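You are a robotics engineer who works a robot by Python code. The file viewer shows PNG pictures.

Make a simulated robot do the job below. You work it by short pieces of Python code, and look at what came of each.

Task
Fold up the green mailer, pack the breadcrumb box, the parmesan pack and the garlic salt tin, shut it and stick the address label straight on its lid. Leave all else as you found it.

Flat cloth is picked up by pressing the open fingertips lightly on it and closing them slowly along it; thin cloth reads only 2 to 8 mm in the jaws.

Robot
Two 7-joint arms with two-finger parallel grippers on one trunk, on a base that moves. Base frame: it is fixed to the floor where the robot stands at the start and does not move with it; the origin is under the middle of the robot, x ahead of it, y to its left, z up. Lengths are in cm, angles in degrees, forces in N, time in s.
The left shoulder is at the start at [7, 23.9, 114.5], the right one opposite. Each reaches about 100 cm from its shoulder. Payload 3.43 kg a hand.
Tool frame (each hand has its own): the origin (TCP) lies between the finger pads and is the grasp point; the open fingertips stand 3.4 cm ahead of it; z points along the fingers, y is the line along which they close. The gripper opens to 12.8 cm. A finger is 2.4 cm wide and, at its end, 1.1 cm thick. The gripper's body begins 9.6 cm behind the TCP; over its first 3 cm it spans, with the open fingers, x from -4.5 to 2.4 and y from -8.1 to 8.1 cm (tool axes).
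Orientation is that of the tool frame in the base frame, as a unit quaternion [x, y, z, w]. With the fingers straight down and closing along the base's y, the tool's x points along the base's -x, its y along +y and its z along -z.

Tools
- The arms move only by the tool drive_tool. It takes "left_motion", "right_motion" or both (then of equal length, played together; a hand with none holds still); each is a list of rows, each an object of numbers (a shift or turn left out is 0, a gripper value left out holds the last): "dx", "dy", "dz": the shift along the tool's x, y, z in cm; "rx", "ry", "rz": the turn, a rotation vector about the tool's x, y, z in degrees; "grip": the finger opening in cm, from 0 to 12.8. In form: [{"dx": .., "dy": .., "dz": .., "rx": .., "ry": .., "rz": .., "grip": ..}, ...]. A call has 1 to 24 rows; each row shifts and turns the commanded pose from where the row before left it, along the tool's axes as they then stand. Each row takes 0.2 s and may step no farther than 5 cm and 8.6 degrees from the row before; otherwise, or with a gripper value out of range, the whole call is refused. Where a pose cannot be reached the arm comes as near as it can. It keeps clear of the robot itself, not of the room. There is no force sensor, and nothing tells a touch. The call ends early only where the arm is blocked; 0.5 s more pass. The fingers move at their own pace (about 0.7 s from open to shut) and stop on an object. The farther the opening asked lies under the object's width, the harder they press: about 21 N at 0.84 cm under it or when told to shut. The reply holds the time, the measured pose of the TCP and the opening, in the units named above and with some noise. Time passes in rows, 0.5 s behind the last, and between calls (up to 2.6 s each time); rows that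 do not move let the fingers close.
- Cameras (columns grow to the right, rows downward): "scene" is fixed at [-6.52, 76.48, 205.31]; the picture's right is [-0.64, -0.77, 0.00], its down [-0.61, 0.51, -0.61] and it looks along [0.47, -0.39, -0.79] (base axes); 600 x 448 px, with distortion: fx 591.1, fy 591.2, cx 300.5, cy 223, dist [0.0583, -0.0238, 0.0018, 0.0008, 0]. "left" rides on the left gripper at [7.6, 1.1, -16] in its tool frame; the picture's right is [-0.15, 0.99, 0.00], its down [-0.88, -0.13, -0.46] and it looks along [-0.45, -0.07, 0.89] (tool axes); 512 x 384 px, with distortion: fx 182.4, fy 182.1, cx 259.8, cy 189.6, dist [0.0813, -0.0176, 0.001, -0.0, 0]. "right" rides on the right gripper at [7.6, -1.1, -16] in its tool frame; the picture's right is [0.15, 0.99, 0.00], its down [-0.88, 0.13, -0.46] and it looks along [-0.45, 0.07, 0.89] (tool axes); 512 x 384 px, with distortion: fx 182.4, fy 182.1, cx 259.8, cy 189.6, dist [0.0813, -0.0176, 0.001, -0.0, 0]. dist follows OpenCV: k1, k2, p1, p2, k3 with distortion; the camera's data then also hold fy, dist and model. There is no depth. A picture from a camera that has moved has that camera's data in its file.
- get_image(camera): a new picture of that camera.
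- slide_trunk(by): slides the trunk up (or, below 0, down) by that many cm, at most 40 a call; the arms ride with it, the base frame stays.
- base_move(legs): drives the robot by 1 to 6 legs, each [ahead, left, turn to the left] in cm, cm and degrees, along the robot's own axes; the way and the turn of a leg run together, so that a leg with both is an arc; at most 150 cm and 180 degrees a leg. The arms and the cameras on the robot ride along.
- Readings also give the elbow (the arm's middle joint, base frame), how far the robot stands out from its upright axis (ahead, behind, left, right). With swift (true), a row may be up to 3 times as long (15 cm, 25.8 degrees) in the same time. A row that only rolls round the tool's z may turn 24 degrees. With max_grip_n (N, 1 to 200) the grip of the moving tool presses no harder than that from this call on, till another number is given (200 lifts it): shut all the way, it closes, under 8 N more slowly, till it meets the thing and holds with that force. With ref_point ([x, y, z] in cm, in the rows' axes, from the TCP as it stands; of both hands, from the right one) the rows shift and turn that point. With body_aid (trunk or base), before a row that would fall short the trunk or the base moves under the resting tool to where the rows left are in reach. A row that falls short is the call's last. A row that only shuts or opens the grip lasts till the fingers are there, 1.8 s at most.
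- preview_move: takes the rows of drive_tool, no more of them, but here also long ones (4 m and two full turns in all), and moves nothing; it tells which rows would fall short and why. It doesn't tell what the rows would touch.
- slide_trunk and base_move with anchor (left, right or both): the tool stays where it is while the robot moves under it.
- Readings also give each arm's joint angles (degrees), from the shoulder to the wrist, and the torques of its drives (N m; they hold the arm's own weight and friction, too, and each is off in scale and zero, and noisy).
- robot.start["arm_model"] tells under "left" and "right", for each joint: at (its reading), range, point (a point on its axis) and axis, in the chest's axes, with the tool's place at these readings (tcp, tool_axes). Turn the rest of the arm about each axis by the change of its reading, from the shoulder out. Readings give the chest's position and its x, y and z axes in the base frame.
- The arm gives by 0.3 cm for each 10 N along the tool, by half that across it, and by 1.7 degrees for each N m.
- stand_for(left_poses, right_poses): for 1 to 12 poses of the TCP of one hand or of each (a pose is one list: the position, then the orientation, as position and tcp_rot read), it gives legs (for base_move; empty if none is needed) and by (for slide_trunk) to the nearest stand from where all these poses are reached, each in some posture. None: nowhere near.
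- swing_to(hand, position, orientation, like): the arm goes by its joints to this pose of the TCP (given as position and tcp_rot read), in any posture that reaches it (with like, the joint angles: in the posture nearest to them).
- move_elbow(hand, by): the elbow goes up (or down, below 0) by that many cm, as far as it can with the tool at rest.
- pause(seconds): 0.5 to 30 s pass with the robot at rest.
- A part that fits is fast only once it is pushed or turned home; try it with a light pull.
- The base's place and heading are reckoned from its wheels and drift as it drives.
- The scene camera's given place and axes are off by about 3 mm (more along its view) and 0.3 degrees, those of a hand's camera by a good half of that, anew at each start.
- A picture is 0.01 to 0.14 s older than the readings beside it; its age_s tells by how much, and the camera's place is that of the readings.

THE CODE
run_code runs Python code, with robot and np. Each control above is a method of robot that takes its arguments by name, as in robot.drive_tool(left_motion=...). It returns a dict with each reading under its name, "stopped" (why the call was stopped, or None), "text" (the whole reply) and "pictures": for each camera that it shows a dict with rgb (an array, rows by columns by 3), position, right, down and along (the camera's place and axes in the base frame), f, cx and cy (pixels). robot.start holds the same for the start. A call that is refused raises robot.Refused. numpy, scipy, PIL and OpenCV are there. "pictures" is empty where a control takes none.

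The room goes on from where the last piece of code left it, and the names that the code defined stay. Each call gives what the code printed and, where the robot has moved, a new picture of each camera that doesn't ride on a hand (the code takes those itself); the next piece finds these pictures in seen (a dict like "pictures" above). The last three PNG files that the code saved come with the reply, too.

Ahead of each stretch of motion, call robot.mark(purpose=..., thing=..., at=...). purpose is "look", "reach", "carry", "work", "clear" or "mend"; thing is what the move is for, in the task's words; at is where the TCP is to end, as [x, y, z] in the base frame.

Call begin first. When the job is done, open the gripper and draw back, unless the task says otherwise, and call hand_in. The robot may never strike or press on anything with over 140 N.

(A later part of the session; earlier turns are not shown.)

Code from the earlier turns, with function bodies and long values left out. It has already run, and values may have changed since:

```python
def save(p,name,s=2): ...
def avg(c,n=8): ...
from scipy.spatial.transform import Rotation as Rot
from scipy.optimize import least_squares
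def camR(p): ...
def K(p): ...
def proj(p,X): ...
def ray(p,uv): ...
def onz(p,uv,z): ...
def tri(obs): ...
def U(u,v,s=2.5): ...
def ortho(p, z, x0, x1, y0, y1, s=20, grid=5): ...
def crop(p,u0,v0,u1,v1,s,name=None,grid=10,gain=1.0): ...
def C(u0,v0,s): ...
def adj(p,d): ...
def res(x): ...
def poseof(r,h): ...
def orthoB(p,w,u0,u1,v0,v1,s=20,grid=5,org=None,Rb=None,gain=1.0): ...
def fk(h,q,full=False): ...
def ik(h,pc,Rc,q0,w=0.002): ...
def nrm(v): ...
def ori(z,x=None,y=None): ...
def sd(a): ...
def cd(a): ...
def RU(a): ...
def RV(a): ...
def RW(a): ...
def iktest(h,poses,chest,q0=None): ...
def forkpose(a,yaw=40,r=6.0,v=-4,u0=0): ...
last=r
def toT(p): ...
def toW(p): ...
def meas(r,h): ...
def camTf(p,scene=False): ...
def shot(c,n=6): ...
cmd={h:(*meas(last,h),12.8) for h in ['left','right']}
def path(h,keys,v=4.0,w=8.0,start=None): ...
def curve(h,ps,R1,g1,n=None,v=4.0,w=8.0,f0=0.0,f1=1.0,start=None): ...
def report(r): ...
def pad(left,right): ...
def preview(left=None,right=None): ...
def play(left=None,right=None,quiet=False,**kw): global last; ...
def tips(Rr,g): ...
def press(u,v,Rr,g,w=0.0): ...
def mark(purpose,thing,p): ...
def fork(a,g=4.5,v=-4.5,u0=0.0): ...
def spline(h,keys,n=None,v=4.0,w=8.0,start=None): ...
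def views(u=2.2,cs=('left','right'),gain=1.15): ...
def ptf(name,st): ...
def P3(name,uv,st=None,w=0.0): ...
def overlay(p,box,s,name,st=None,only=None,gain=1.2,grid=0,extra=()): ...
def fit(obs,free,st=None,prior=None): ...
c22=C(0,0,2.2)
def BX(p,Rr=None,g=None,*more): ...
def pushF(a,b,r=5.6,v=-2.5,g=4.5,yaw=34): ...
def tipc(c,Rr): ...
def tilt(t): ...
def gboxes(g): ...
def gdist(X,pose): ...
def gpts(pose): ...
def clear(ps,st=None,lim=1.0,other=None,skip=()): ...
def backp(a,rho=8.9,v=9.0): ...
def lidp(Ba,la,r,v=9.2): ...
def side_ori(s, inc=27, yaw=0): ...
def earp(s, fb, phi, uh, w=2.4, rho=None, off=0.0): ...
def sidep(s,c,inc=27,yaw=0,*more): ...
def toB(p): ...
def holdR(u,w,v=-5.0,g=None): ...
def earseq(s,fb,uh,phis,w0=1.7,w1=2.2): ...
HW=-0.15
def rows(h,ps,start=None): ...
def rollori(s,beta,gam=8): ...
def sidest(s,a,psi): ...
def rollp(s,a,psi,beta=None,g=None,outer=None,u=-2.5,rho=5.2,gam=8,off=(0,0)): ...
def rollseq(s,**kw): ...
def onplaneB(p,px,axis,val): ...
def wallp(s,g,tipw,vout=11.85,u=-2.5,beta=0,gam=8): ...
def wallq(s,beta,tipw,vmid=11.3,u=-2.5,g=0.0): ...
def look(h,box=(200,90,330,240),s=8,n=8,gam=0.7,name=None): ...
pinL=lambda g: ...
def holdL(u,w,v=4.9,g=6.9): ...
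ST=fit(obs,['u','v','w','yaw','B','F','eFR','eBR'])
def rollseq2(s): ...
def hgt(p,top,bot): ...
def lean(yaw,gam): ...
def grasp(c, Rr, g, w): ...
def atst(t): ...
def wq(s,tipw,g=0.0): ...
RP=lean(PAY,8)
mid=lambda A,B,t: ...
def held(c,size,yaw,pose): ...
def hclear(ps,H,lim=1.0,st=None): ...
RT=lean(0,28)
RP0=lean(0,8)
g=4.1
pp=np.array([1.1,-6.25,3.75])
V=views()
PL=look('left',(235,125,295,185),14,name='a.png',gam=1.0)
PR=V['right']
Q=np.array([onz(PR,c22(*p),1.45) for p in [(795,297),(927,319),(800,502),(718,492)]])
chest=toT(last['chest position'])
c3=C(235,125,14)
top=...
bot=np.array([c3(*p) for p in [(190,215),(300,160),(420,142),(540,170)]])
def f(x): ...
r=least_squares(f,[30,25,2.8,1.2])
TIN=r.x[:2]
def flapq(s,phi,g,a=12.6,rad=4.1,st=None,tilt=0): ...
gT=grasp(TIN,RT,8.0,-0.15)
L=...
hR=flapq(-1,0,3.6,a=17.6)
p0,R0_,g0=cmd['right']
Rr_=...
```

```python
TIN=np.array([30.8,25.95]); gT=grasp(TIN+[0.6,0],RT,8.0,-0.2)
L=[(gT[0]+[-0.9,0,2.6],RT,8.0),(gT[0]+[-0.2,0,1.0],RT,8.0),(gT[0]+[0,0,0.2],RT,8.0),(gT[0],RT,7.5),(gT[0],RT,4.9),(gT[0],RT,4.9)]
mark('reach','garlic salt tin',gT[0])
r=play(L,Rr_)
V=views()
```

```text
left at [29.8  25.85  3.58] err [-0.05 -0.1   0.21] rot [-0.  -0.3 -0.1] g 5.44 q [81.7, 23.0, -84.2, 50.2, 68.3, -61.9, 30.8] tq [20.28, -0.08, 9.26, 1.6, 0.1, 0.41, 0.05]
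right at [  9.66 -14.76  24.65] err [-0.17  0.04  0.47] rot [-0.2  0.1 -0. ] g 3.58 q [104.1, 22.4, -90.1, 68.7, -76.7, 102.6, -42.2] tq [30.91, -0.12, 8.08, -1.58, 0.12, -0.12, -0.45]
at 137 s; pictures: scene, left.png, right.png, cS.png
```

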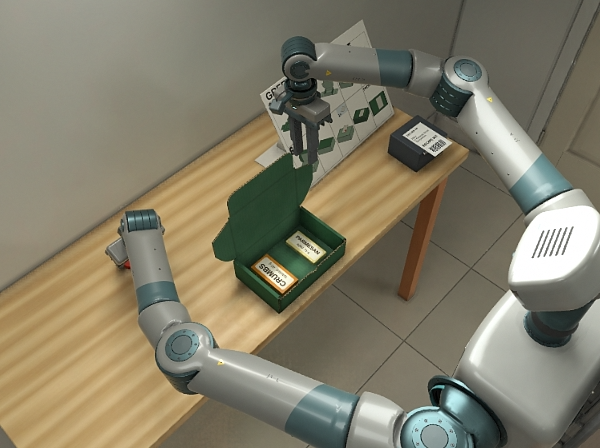

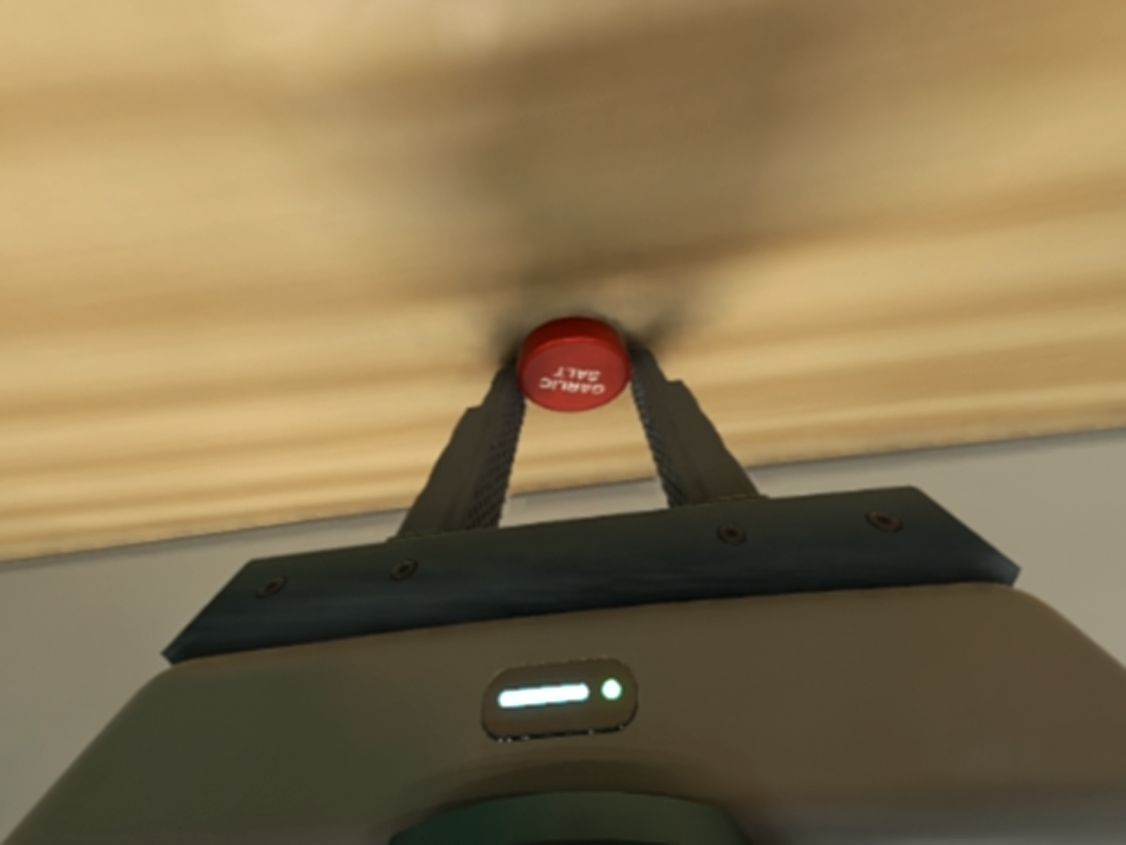

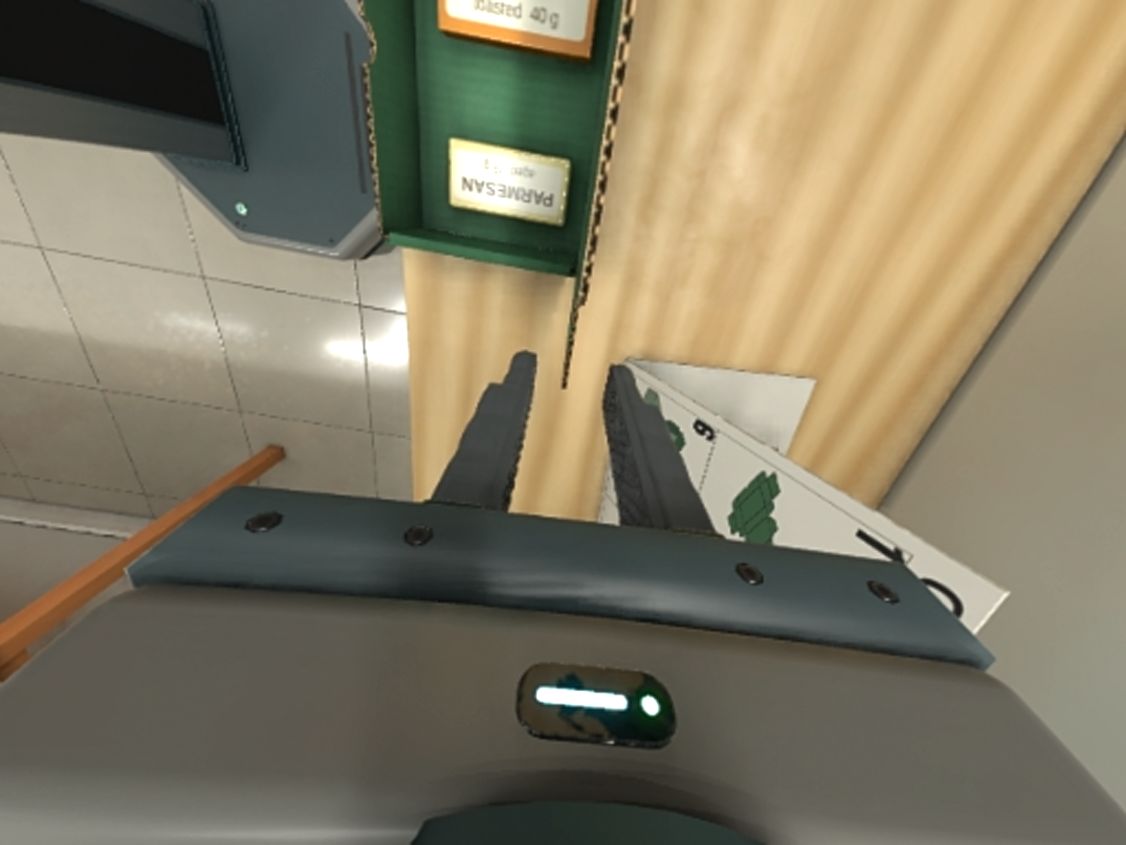

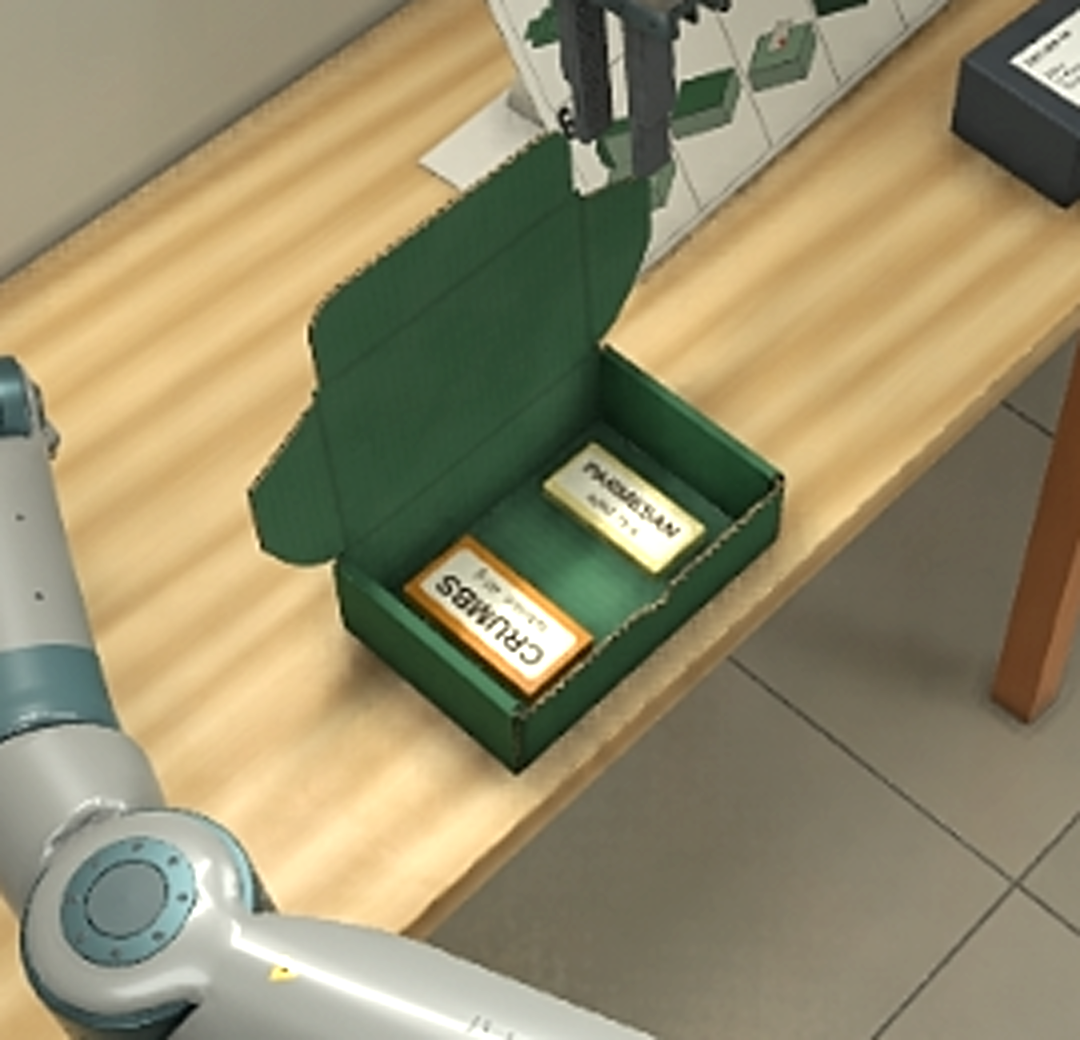

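```python
PL=V['left']; tc=onz(PL,c22(574,371),0.97); print(tc,meas(last,'left')[0])
an=np.linspace(0,2*np.pi,30); mp=meas(last,'left')
HT=mp[1].inv().apply(np.array([[tc[0]+2.8*np.cos(a),tc[1]+2.8*np.sin(a),w] for a in an for w in(-0.3,1.0)])-mp[0])
RT1=lean(-88,28); g=4.9
off=RT1.apply(HT.mean(0)); pt=np.array([0.3-off[0],-0.83-off[1],3.8]); print(off,pt)
L=spline('left',[(np.array([27.5,26.3,7.5]),RT,g,3.0),(np.array([10,27.5,12]),mid(RT,RT1,0.45),g),(np.array([-0.6,16,13]),mid(RT,RT1,0.9),g),(pt+[-0.3,2.0,8.2],RT1,g),(pt+[0,0,2.2],RT1,g,3.0)])
L+=[(pt+[0,0,0.6],RT1,g),(pt,RT1,g),(pt,RT1,g),(pt,RT1,6.4)]
clear(L,lim=1.3,other=cmd['right']); hclear(L,HT,1.0)
preview(L,None)
```

```text
[30.49 25.94  0.97] [29.8  25.85  3.58]
[ 0.12 -0.76 -3.23] [ 0.18 -0.07  3.8 ]
18 [ 0.18 -0.07  4.4 ] floor/tip- 0.8; table 1.1
19 [ 0.18 -0.07  3.8 ] floor/tip- 0.2; table 0.5
20 [ 0.18 -0.07  3.8 ] floor/tip- 0.2; table 0.5
21 [ 0.18 -0.07  3.8 ] floor/tip- 0.2; table 0.5
held 18 [ 0.18 -0.07  4.4 ] ['floor 0.5']
held 19 [ 0.18 -0.07  3.8 ] ['floor -0.1']
held 20 [ 0.18 -0.07  3.8 ] ['floor -0.1']
held 21 [ 0.18 -0.07  3.8 ] ['floor -0.1']
22 rows; every row is in reach
at 137 s; pictures: scene
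```

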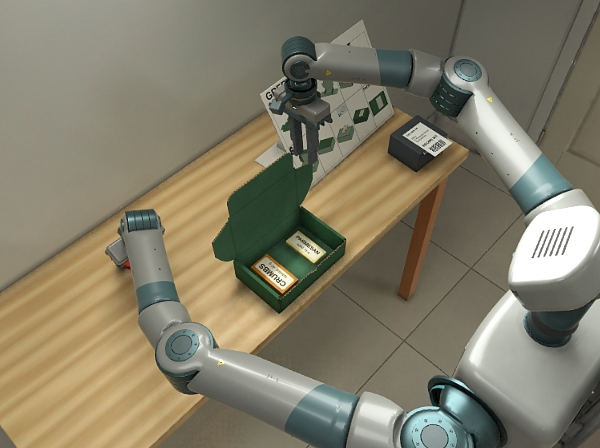

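```python
PL=shot('left',6); im=PL['rgb'].astype(float); m=((im[...,0]>1.9*im[...,1])&(im[...,0]>50)).astype(np.uint8); m[:130]=0; m[200:]=0; m[:,:225]=0; m[:,300:]=0
ys,xs=np.nonzero(m); print(xs.min(),xs.max(),ys.min(),ys.max())
far=onz(PL,np.array([xs[ys==ys.max()].mean(),ys.max()+.5]),0.97); near=onz(PL,np.array([xs[ys==ys.min()].mean(),ys.min()-.5]),-0.3); print(far,near,(far+near)/2)
d=(far[0]+near[0])/2-tc[0]; pt=pt+[0,d,0.03]; print(pt)
L=spline('left',[(np.array([27.5,26.3,7.5]),RT,g,3.0),(np.array([10,27.5,12]),mid(RT,RT1,0.45),g),(np.array([-0.6,16,13]),mid(RT,RT1,0.9),g),(pt+[-0.3,2.0,8.2],RT1,g),(pt+[0,0,2.6],RT1,g,3.0)])
L+=[(pt+[0,0,1.4],RT1,g),(pt+[0,0,0.5],RT1,g),(pt,RT1,g)]
assert abs(d)<0.6
mark('carry','garlic salt tin',pt)
r=play(L,None)
V=views()
```

```text
235 286 144 186
[33.71 25.26  0.97] [28.25 26.45 -0.3 ] [30.98 25.86  0.33]
[0.18 0.42 3.83]
left at [0.18 0.38 4.6 ] err [ 0.   -0.04  0.77] rot [-0.4 -0.3 -0. ] g 5.44 q [78.4, 28.5, -83.5, 99.6, 88.8, -65.5, -19.5] tq [13.4, 0.88, 6.8, 1.61, -0.35, -0.59, 0.12]
right at [  9.57 -14.72  24.79] err [-0.25  0.08  0.61] rot [-0.3 -0.  -0. ] g 3.58 q [104.6, 22.3, -90.6, 68.5, -76.3, 102.4, -42.5] tq [30.29, -0.85, 8.07, -2.26, 0.11, -0.1, -0.5]
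at 141 s; pictures: scene, left.png, right.png, cS.png
```

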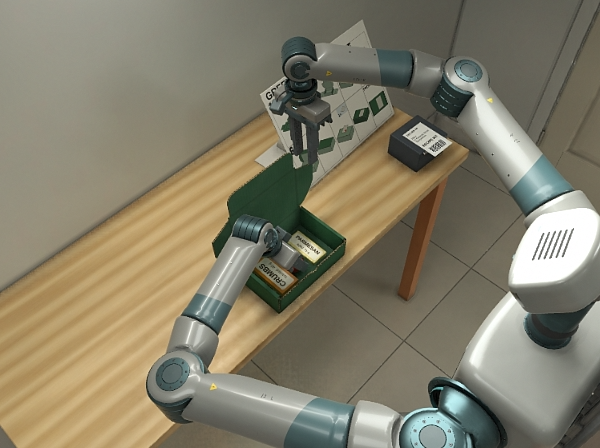

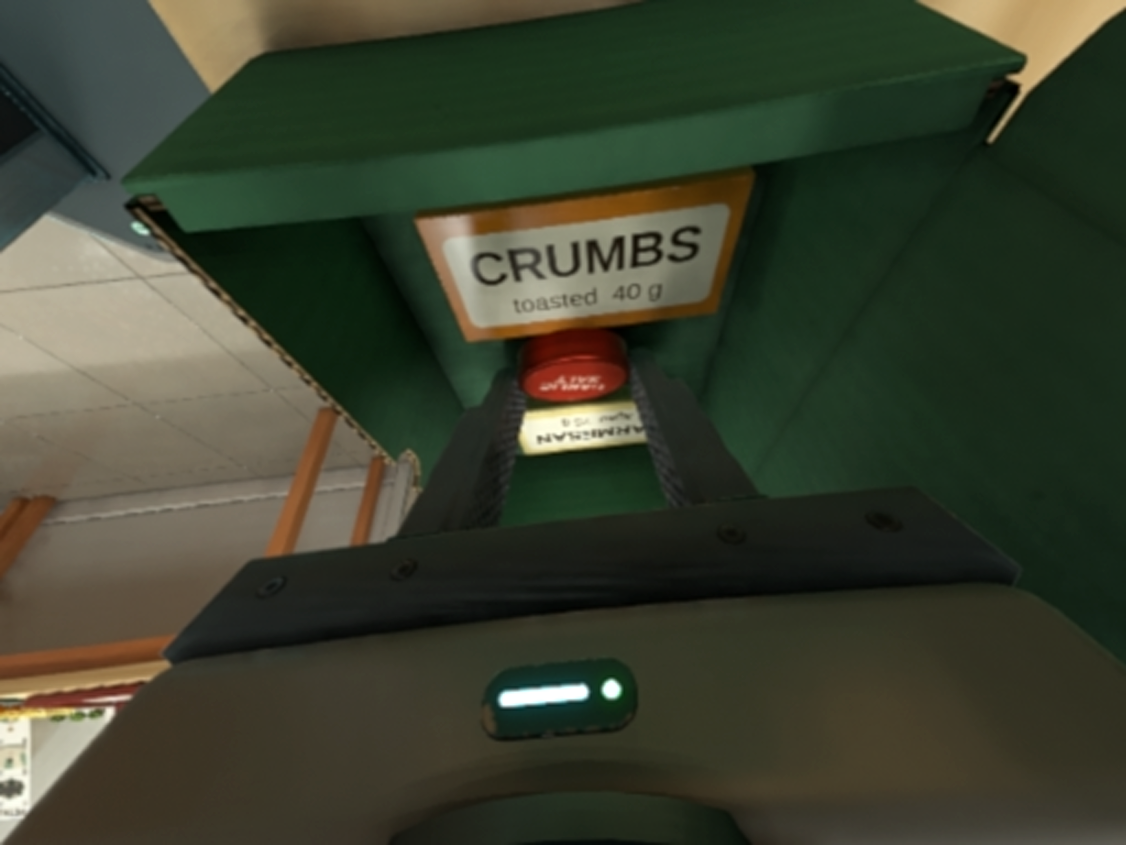

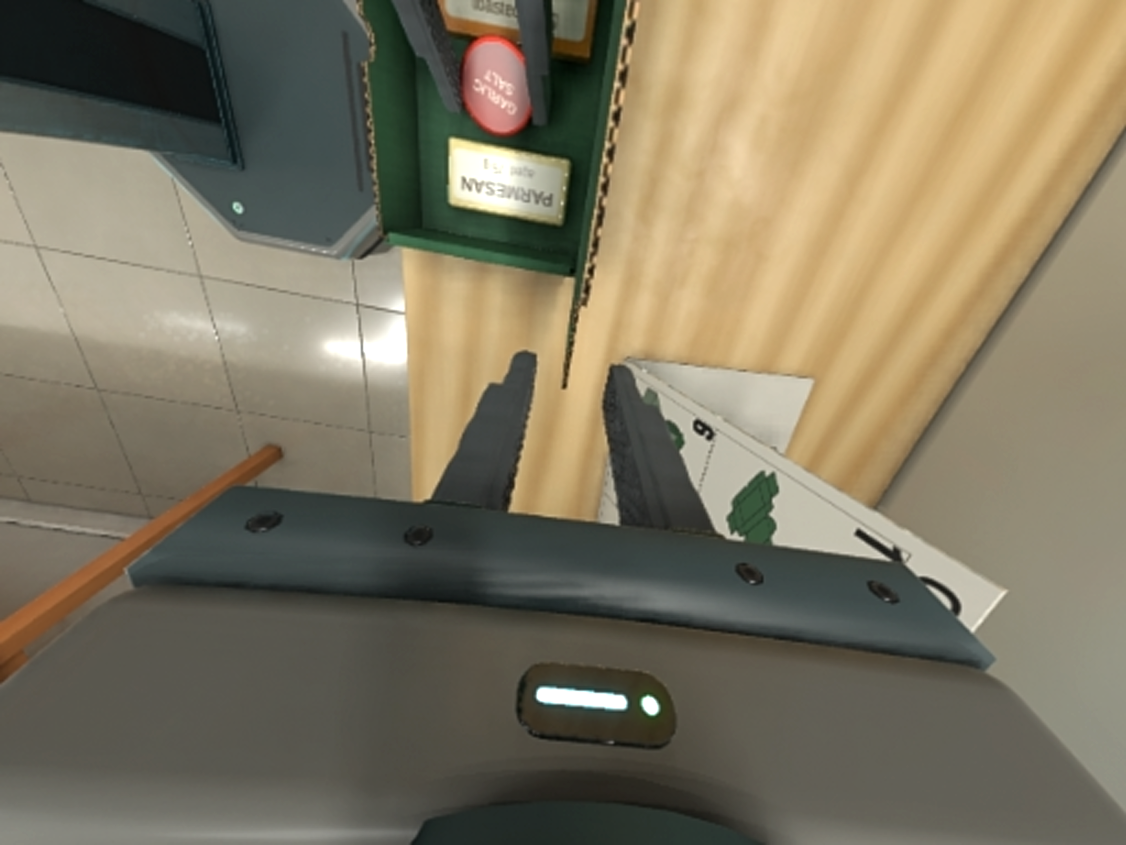

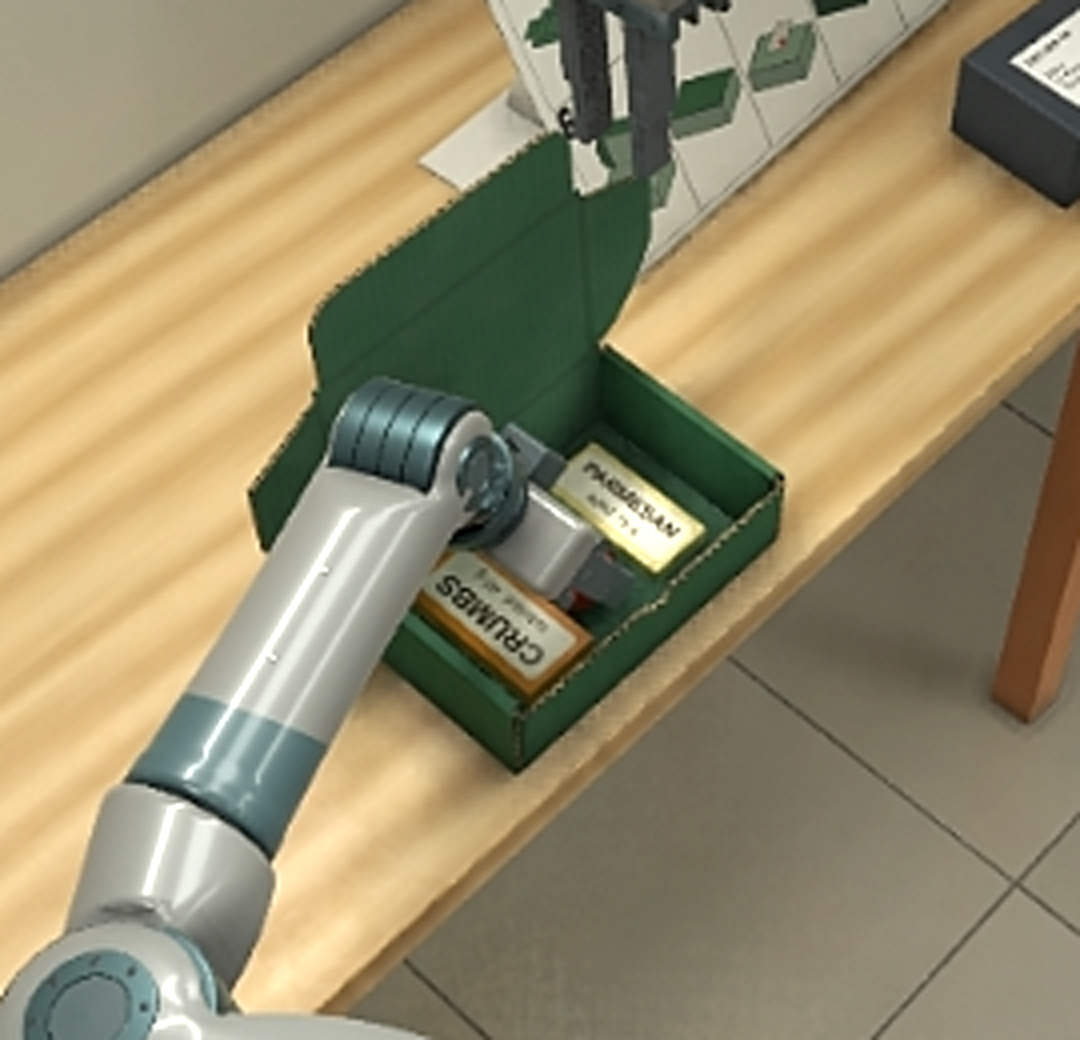

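```python
PR=look('right',(185,0,275,110),9,name='a.png',gam=0.8)
PL=look('left',(200,130,310,215),9,name='b.png',gam=0.7)
```

```text
at 141 s; pictures: a.png, b.png
```

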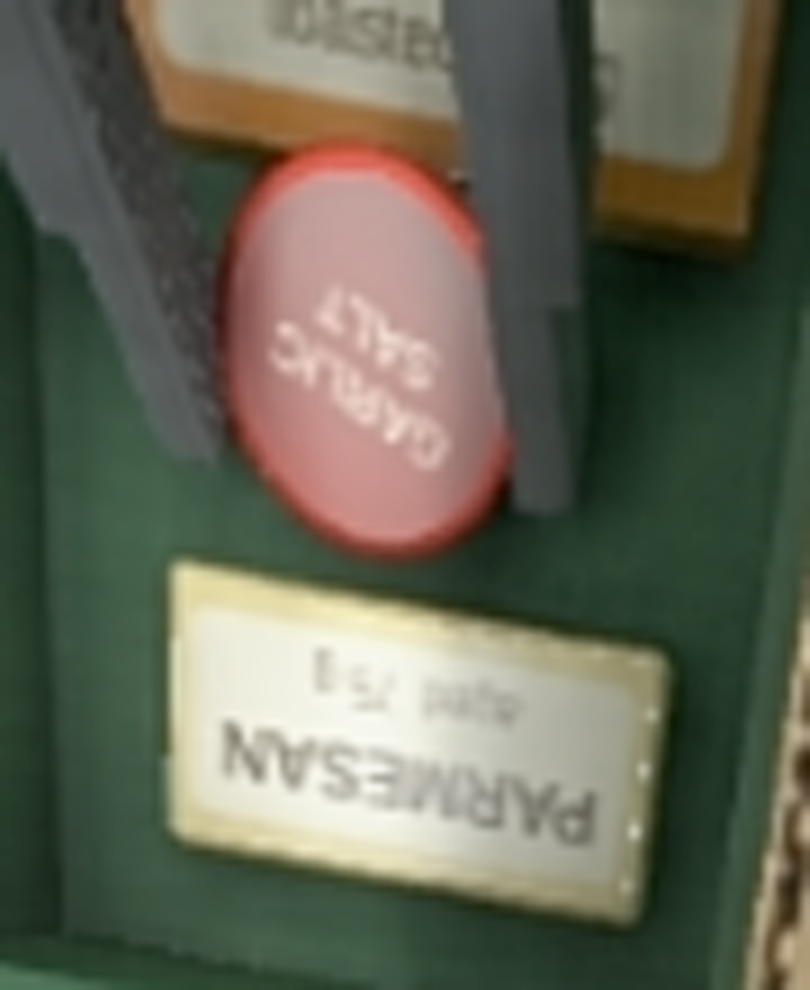

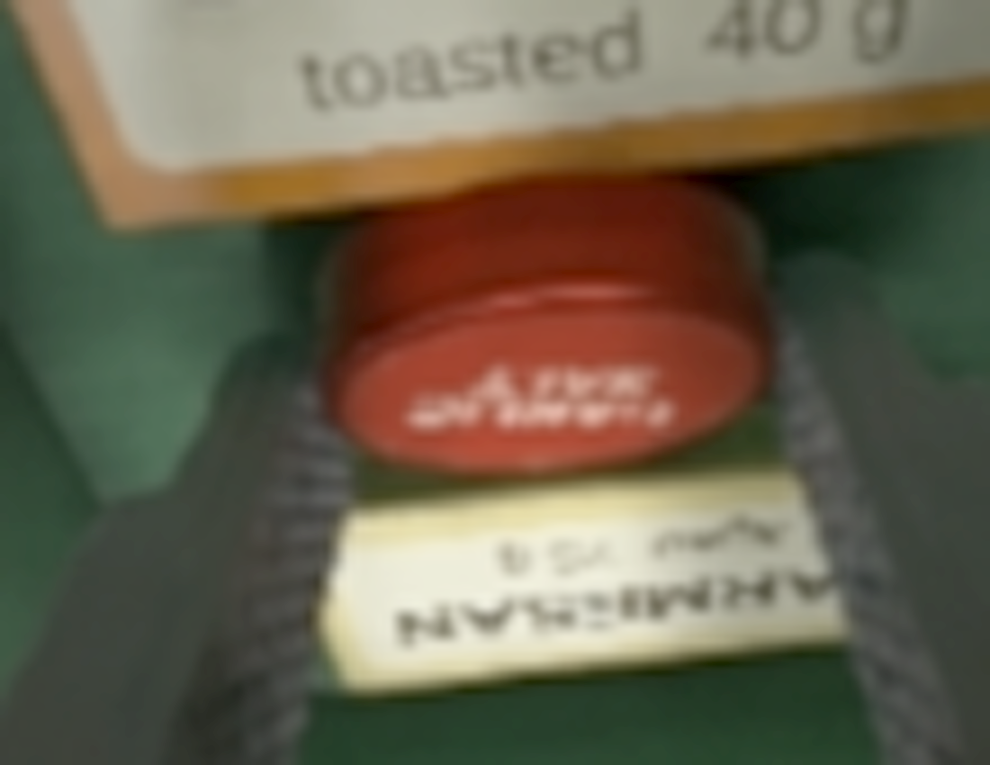

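```python
pt2=pt+[0,-0.58,0.05]
L=[(pt+[0,0,0.85],RT1,g),(pt2+[0,0,0.8],RT1,g),(pt2+[0,0,0.6],RT1,g),(pt2,RT1,g)]
mark('mend','garlic salt tin',pt2)
r=play(L,None)
PR=look('right',(185,0,275,110),9,name='a.png',gam=0.8)
PL=look('left',(200,130,310,215),9,name='b.png',gam=0.7)
```

```text
left at [ 0.07 -0.12  3.88] err [-0.11  0.04 -0.  ] rot [-0.1  0.1 -0. ] g 5.44 q [77.9, 28.0, -84.3, 99.2, 88.2, -64.8, -19.3] tq [17.98, -1.48, 14.34, 1.3, 0.16, 0.61, 0.14]
right at [  9.68 -14.73  24.66] err [-0.14  0.07  0.48] rot [-0.3 -0.  -0. ] g 3.58 q [104.3, 22.5, -90.7, 68.9, -76.4, 102.1, -42.3] tq [30.15, -0.95, 8.17, -2.23, 0.22, -0.07, -0.48]
at 142 s; pictures: scene, a.png, b.png
```

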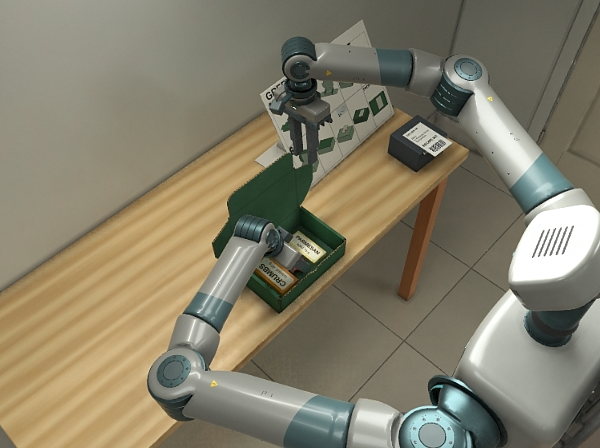

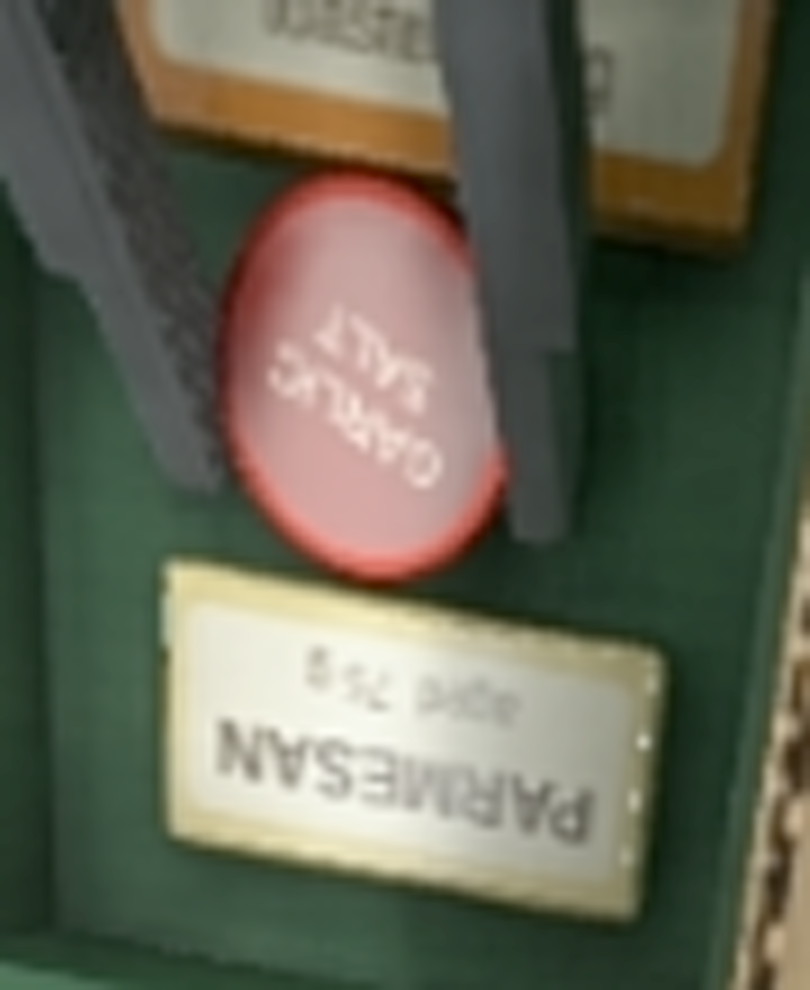

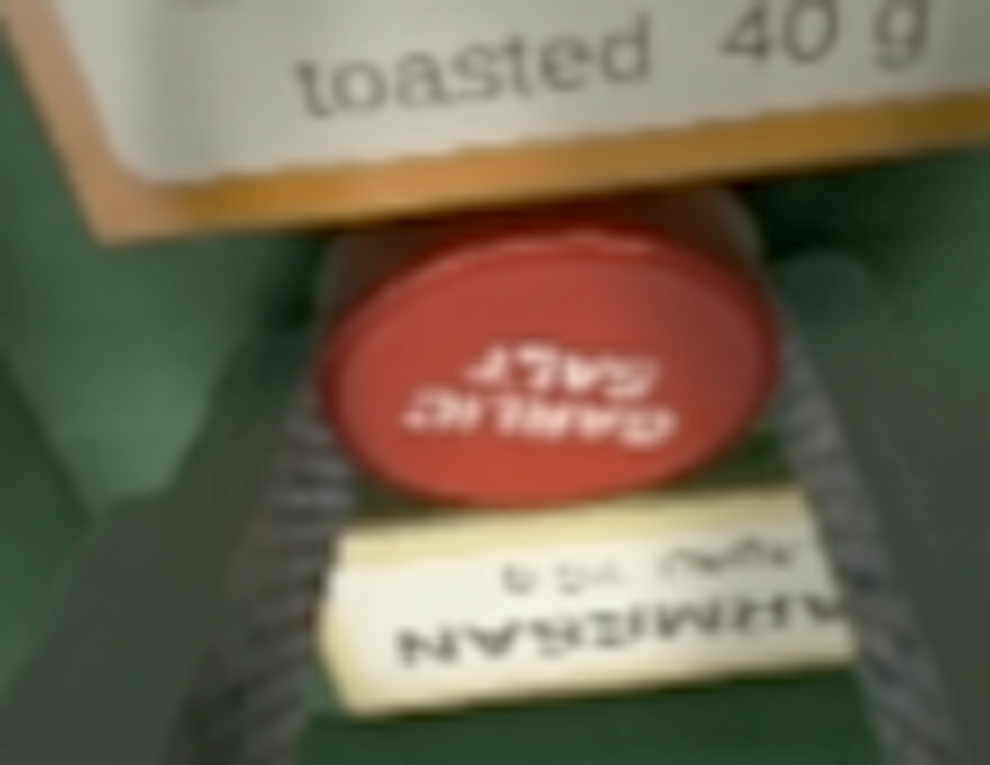

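```python
hL=flapq(1,7,3.6,a=17.4)
p0,R0_,g0=cmd['left']
L=[(p0,R0_,6.5),(p0,R0_,6.5)]
L+=spline('left',[(p0+[-0.1,2.0,7.5],R0_,6.5),(np.array([0.3,9.5,20.5]),mid(R0_,hL[1],0.6),5.0),(np.array([5.0,13.8,24.6]),mid(R0_,hL[1],0.95),3.9),hL],start=L[-1])
clear(L,lim=1.3,other=cmd['right'],skip=('floor',))
t=preview(L,None)
if 'every row' in t:
    mark('reach','left dust flap of the green mailer',hL[0])
    r=play(L,None)
    V=views()
    overlay(V['scene'],(200,145,360,320),6,'cS.png',only=['floor','F','B','lid','T','dL','dR','oL','sL','sR'],gain=1.3)
```

```text
0 [ 0.18 -0.16  3.88] table 0.6
1 [ 0.18 -0.16  3.88] table 0.6
10 rows; every row is in reach
left at [ 9.19 14.22 23.92] err [-0.12 -0.05 -0.1 ] rot [ 0.2  0.1 -0.1] g 3.6 q [101.4, 21.4, -86.2, 70.0, 100.6, -103.8, -32.7] tq [20.14, -0.48, 12.75, 0.29, 0.04, 0.06, 0.2]
right at [  9.69 -14.74  24.64] err [-0.13  0.06  0.46] rot [-0.2  0.  -0. ] g 3.58 q [104.3, 22.5, -90.7, 69.0, -76.5, 102.0, -42.2] tq [30.4, -0.87, 8.63, -1.78, 0.19, -0.05, -0.4]
at 146 s; pictures: scene, left.png, right.png, cS.png
```

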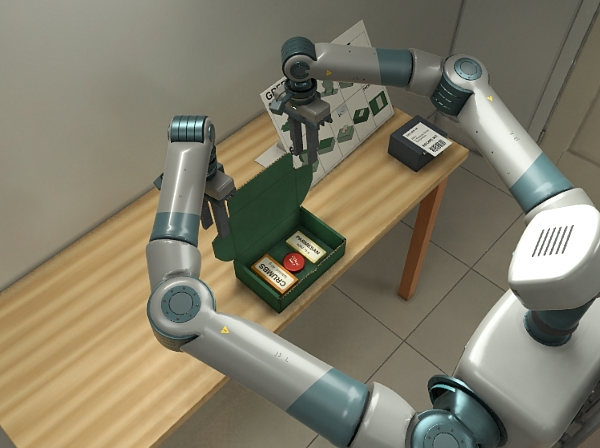

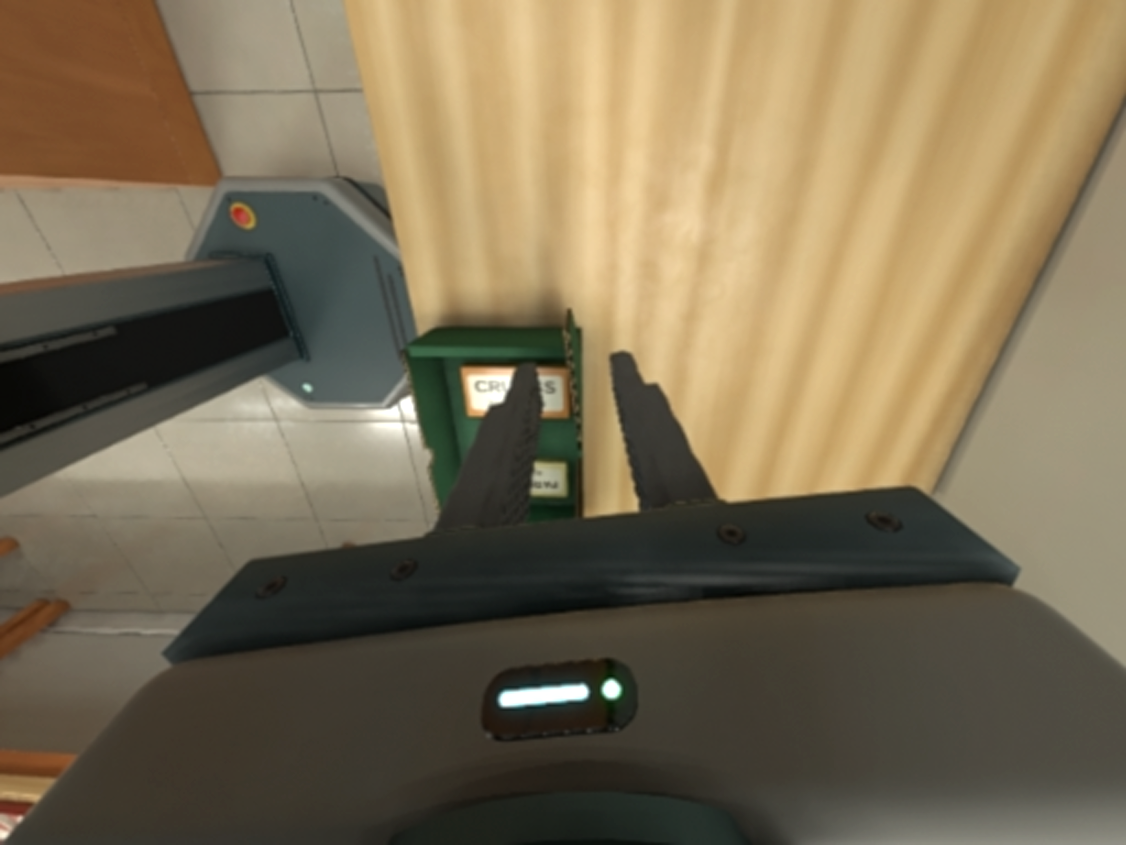

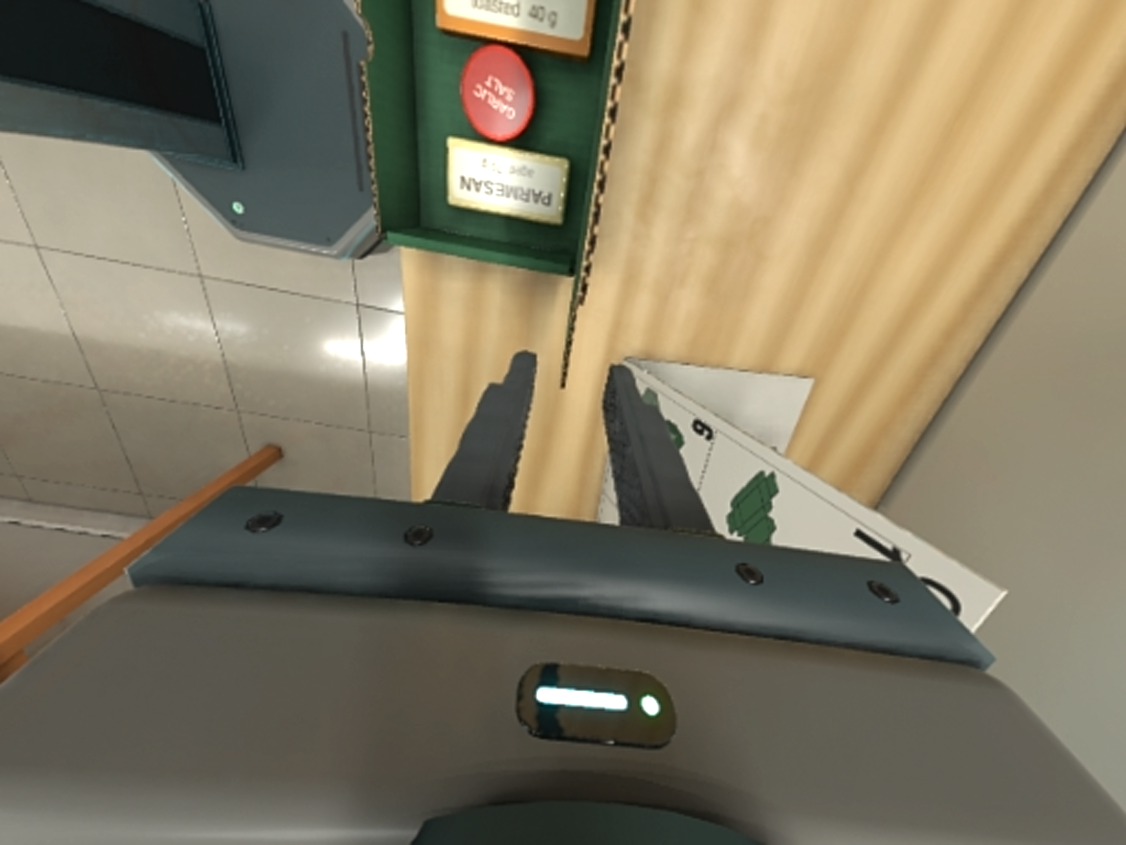

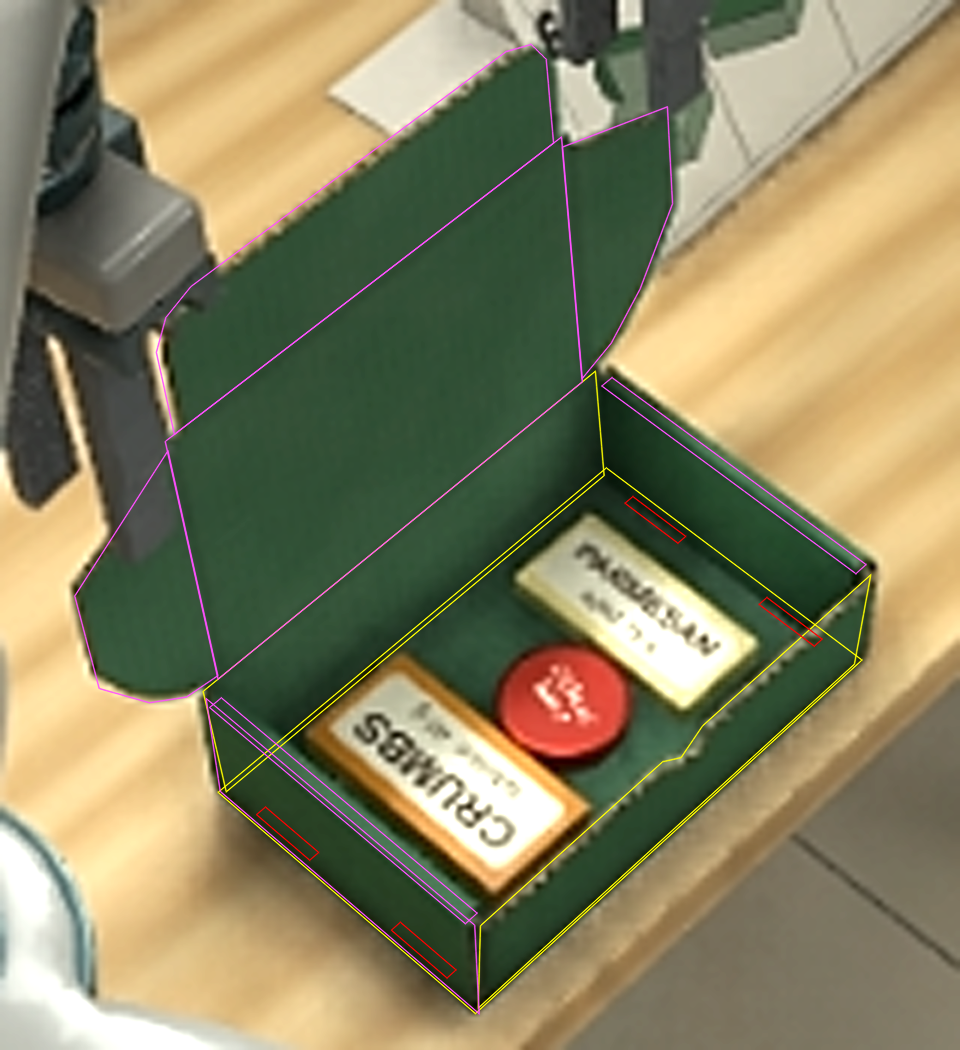

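```python
PL=shot('left',8); PR=shot('right',8)
only=['F','lid','T','dL','dR','sL','sR']
overlay(PL,(175,125,300,245),8,'a.png',only=only,gain=1.3)
overlay(PR,(160,60,300,195),7,'b.png',only=only,gain=1.3)
```

```text
at 146 s; pictures: a.png, b.png
```

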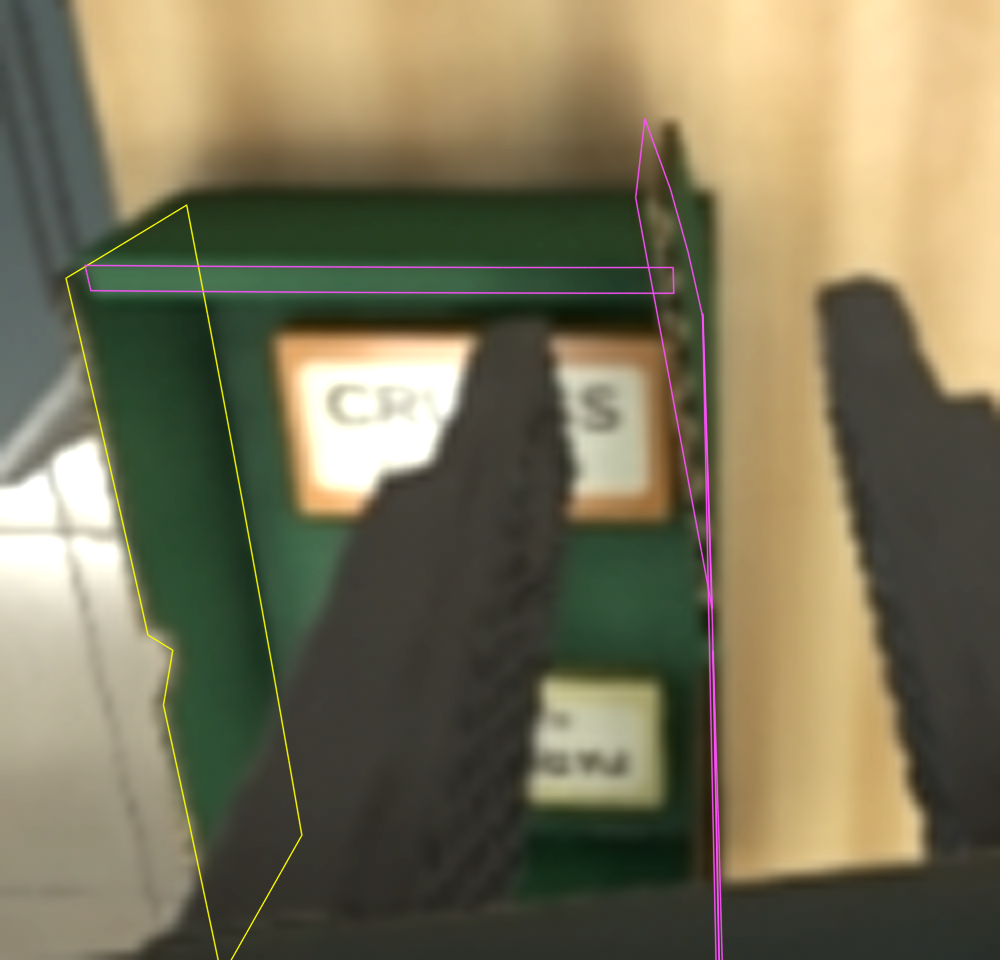

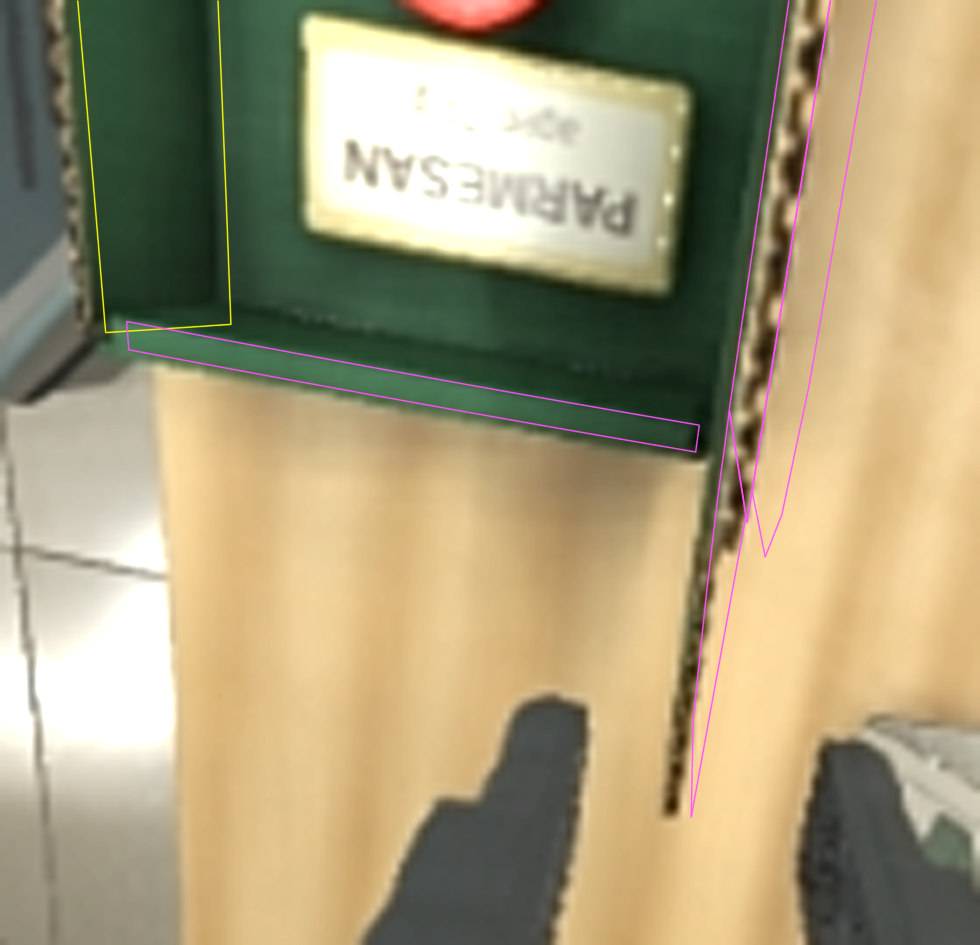

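```python
cl=C(175,125,8); cr=C(160,60,7)
obs=[(PL,cl(657,205),'dL',(25.85,16.4)),(PL,cl(671,122),'dL',(20.3,16.4)),(PL,cl(705,605),'lid',(28.55,10.45)),
(PR,cr(670,815),'dR',(25.85,-16.4)),(PR,cr(728,550),'lid',(28.55,-10.45)),(PR,cr(810,30),'T',((34.8,-8),(34.8,8))),(PR,cr(770,300),'T',((34.8,-8),(34.8,8))),
(PR,cr(120,337),'sR',(-7.1,-18.7)),(PR,cr(700,445),'sR',(7.1,-18.7)),(PL,cl(85,280),'sL',(-7.1,18.7)),(PL,cl(400,283),'sL',((-7.1,18.7),(7.1,18.7))),(PR,cr(75,200),'F',((-14.15,-11),(-14.15,-2)))]
st=fit(obs,['u','v','yaw','lid','dL','dR','F'])
ST.update(st)
def prof(keys,n):
    t=np.arange(1,n+1); return np.interp(t,[k[0] for k in keys],[k[1] for k in keys])
n=27
phR=prof([(0,ST['dR']),(16,134),(17,134),(23,86),(27,86)],n); phL=prof([(0,ST['dL']),(11,92),(15,96),(20,134),(21,134),(27,86)],n)
Ld=[flapq(1,ST['dL'],3.6,a=15.5),flapq(1,ST['dL'],3.2,a=13.2),flapq(1,ST['dL'],2.0,a=12.5),flapq(1,ST['dL'],0,a=12.5),flapq(1,ST['dL'],0,a=12.5)]
Rd=[flapq(-1,ST['dR'],3.6,a=15.2),flapq(-1,ST['dR'],3.2,a=12.9),flapq(-1,ST['dR'],2.0,a=12.2),flapq(-1,ST['dR'],0,a=12.2),flapq(-1,ST['dR'],0,a=12.2)]
Lr=[flapq(1,p,0,a=12.5) for p in phL]; Rr_=[flapq(-1,p,0,a=12.2) for p in phR]
for i,(a,b) in enumerate(zip(Lr,Rr_)):
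    if i>11: print(i,round(phL[i]),round(phR[i]),gdist(gpts(a),b),gdist(gpts(b),a))
clear([(a[0],a[1],0.3) for a in Lr],skip=('dL','dR'),lim=1.0); clear([(a[0],a[1],0.3) for a in Rr_],skip=('dL','dR'),lim=1.0)
preview(Ld+Lr,Rd+Rr_)
```

```text
{'u': 0.6, 'v': -0.35, 'yaw': -0.37, 'lid': 1.5, 'dL': 5.37, 'dR': 0.65, 'F': 83.09} res [ 0.1 -0.4 -0.2 -0.1 -0.9  3.6 -0.1  0.8 -0.9 -3.  -0.7 -0.2  0.9  0.  -0.7 -0.2  1.  -0.  -0.1 -0. ]
12 94 109 (np.float64(4.82279630479694), 'body') (np.float64(4.822796304796941), 'body')
13 95 117 (np.float64(4.119439209590035), 'body') (np.float64(4.044249184427992), 'body')
14 96 126 (np.float64(3.5809530123704407), 'body') (np.float64(3.537928738440897), 'body')
15 104 134 (np.float64(3.030750718877713), 'body') (np.float64(2.9163079059129107), 'body')
16 111 134 (np.float64(2.34448357884915), 'body') (np.float64(2.3102973858764244), 'body')
17 119 126 (np.float64(1.6867970048305068), 'body') (np.float64(1.686797004830508), 'body')
18 126 118 (np.float64(2.2016950451807857), 'body') (np.float64(2.201695045180783), 'wrist')
19 134 110 (np.float64(1.4675635008596974), 'body') (np.float64(1.466913054349282), 'cam')
20 134 102 (np.float64(1.3266110381695546), 'body') (np.float64(1.2780156060918), 'cam')
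21 126 94 (np.float64(3.3487021305577094), 'body') (np.float64(3.348702130557705), 'cam')
22 118 86 (np.float64(5.575900449996462), 'body') (np.float64(5.576721188492081), 'body')
23 110 86 (np.float64(6.11311864442693), 'body') (np.float64(6.12994772718125), 'body')
24 102 86 (np.float64(6.808694240495543), 'body') (np.float64(6.8382680729184075), 'body')
25 94 86 (np.float64(7.649088650430327), 'body') (np.float64(7.649088650430327), 'body')
26 86 86 (np.float64(7.951971864195996), 'body') (np.float64(7.949913668368081), 'body')
19 [ 6.3   7.22 19.27] lid/fing- 0.7; T/fing- 0.6
20 [ 6.3   7.22 19.27] lid/fing- 0.7; T/fing- 0.6
15 [ 6.18 -7.98 18.97] lid/fing- 0.7; T/fing- 0.6
16 [ 6.18 -7.98 18.97] lid/fing- 0.7; T/fing- 0.6
32 rows; every row is in reach
at 146 s; pictures: scene
```

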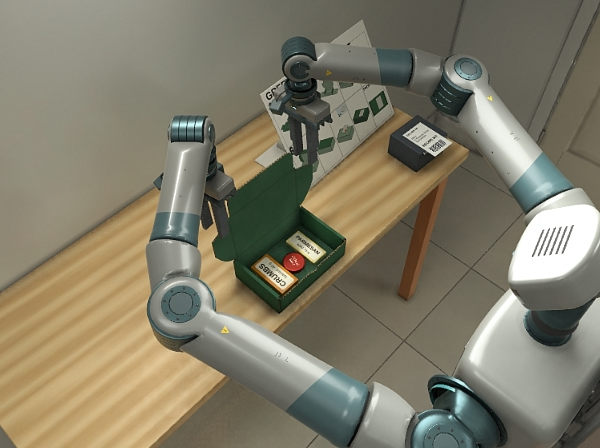

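```python
mark('reach','dust flaps of the green mailer',Ld[-1][0])
r=play(Ld,Rd)
V=views()
```

```text
left at [ 8.99 14.02 19.02] err [ 0.08 -0.11 -0.11] rot [-0.2  0.1  0. ] g 0.19 q [98.5, 23.3, -88.2, 75.1, 98.5, -98.6, -32.4] tq [20.11, -1.44, 12.96, 0.15, -0.03, -0.01, 0.16]
right at [  8.94 -15.02  19.1 ] err [-0.09 -0.07  0.29] rot [-0.1  0.2  0. ] g 0.2 q [100.5, 25.2, -91.7, 75.4, -79.2, 97.0, -38.3] tq [30.29, -0.74, 9.16, -1.86, 0.09, -0.06, -0.48]
at 148 s; pictures: scene, left.png, right.png, cS.png
```

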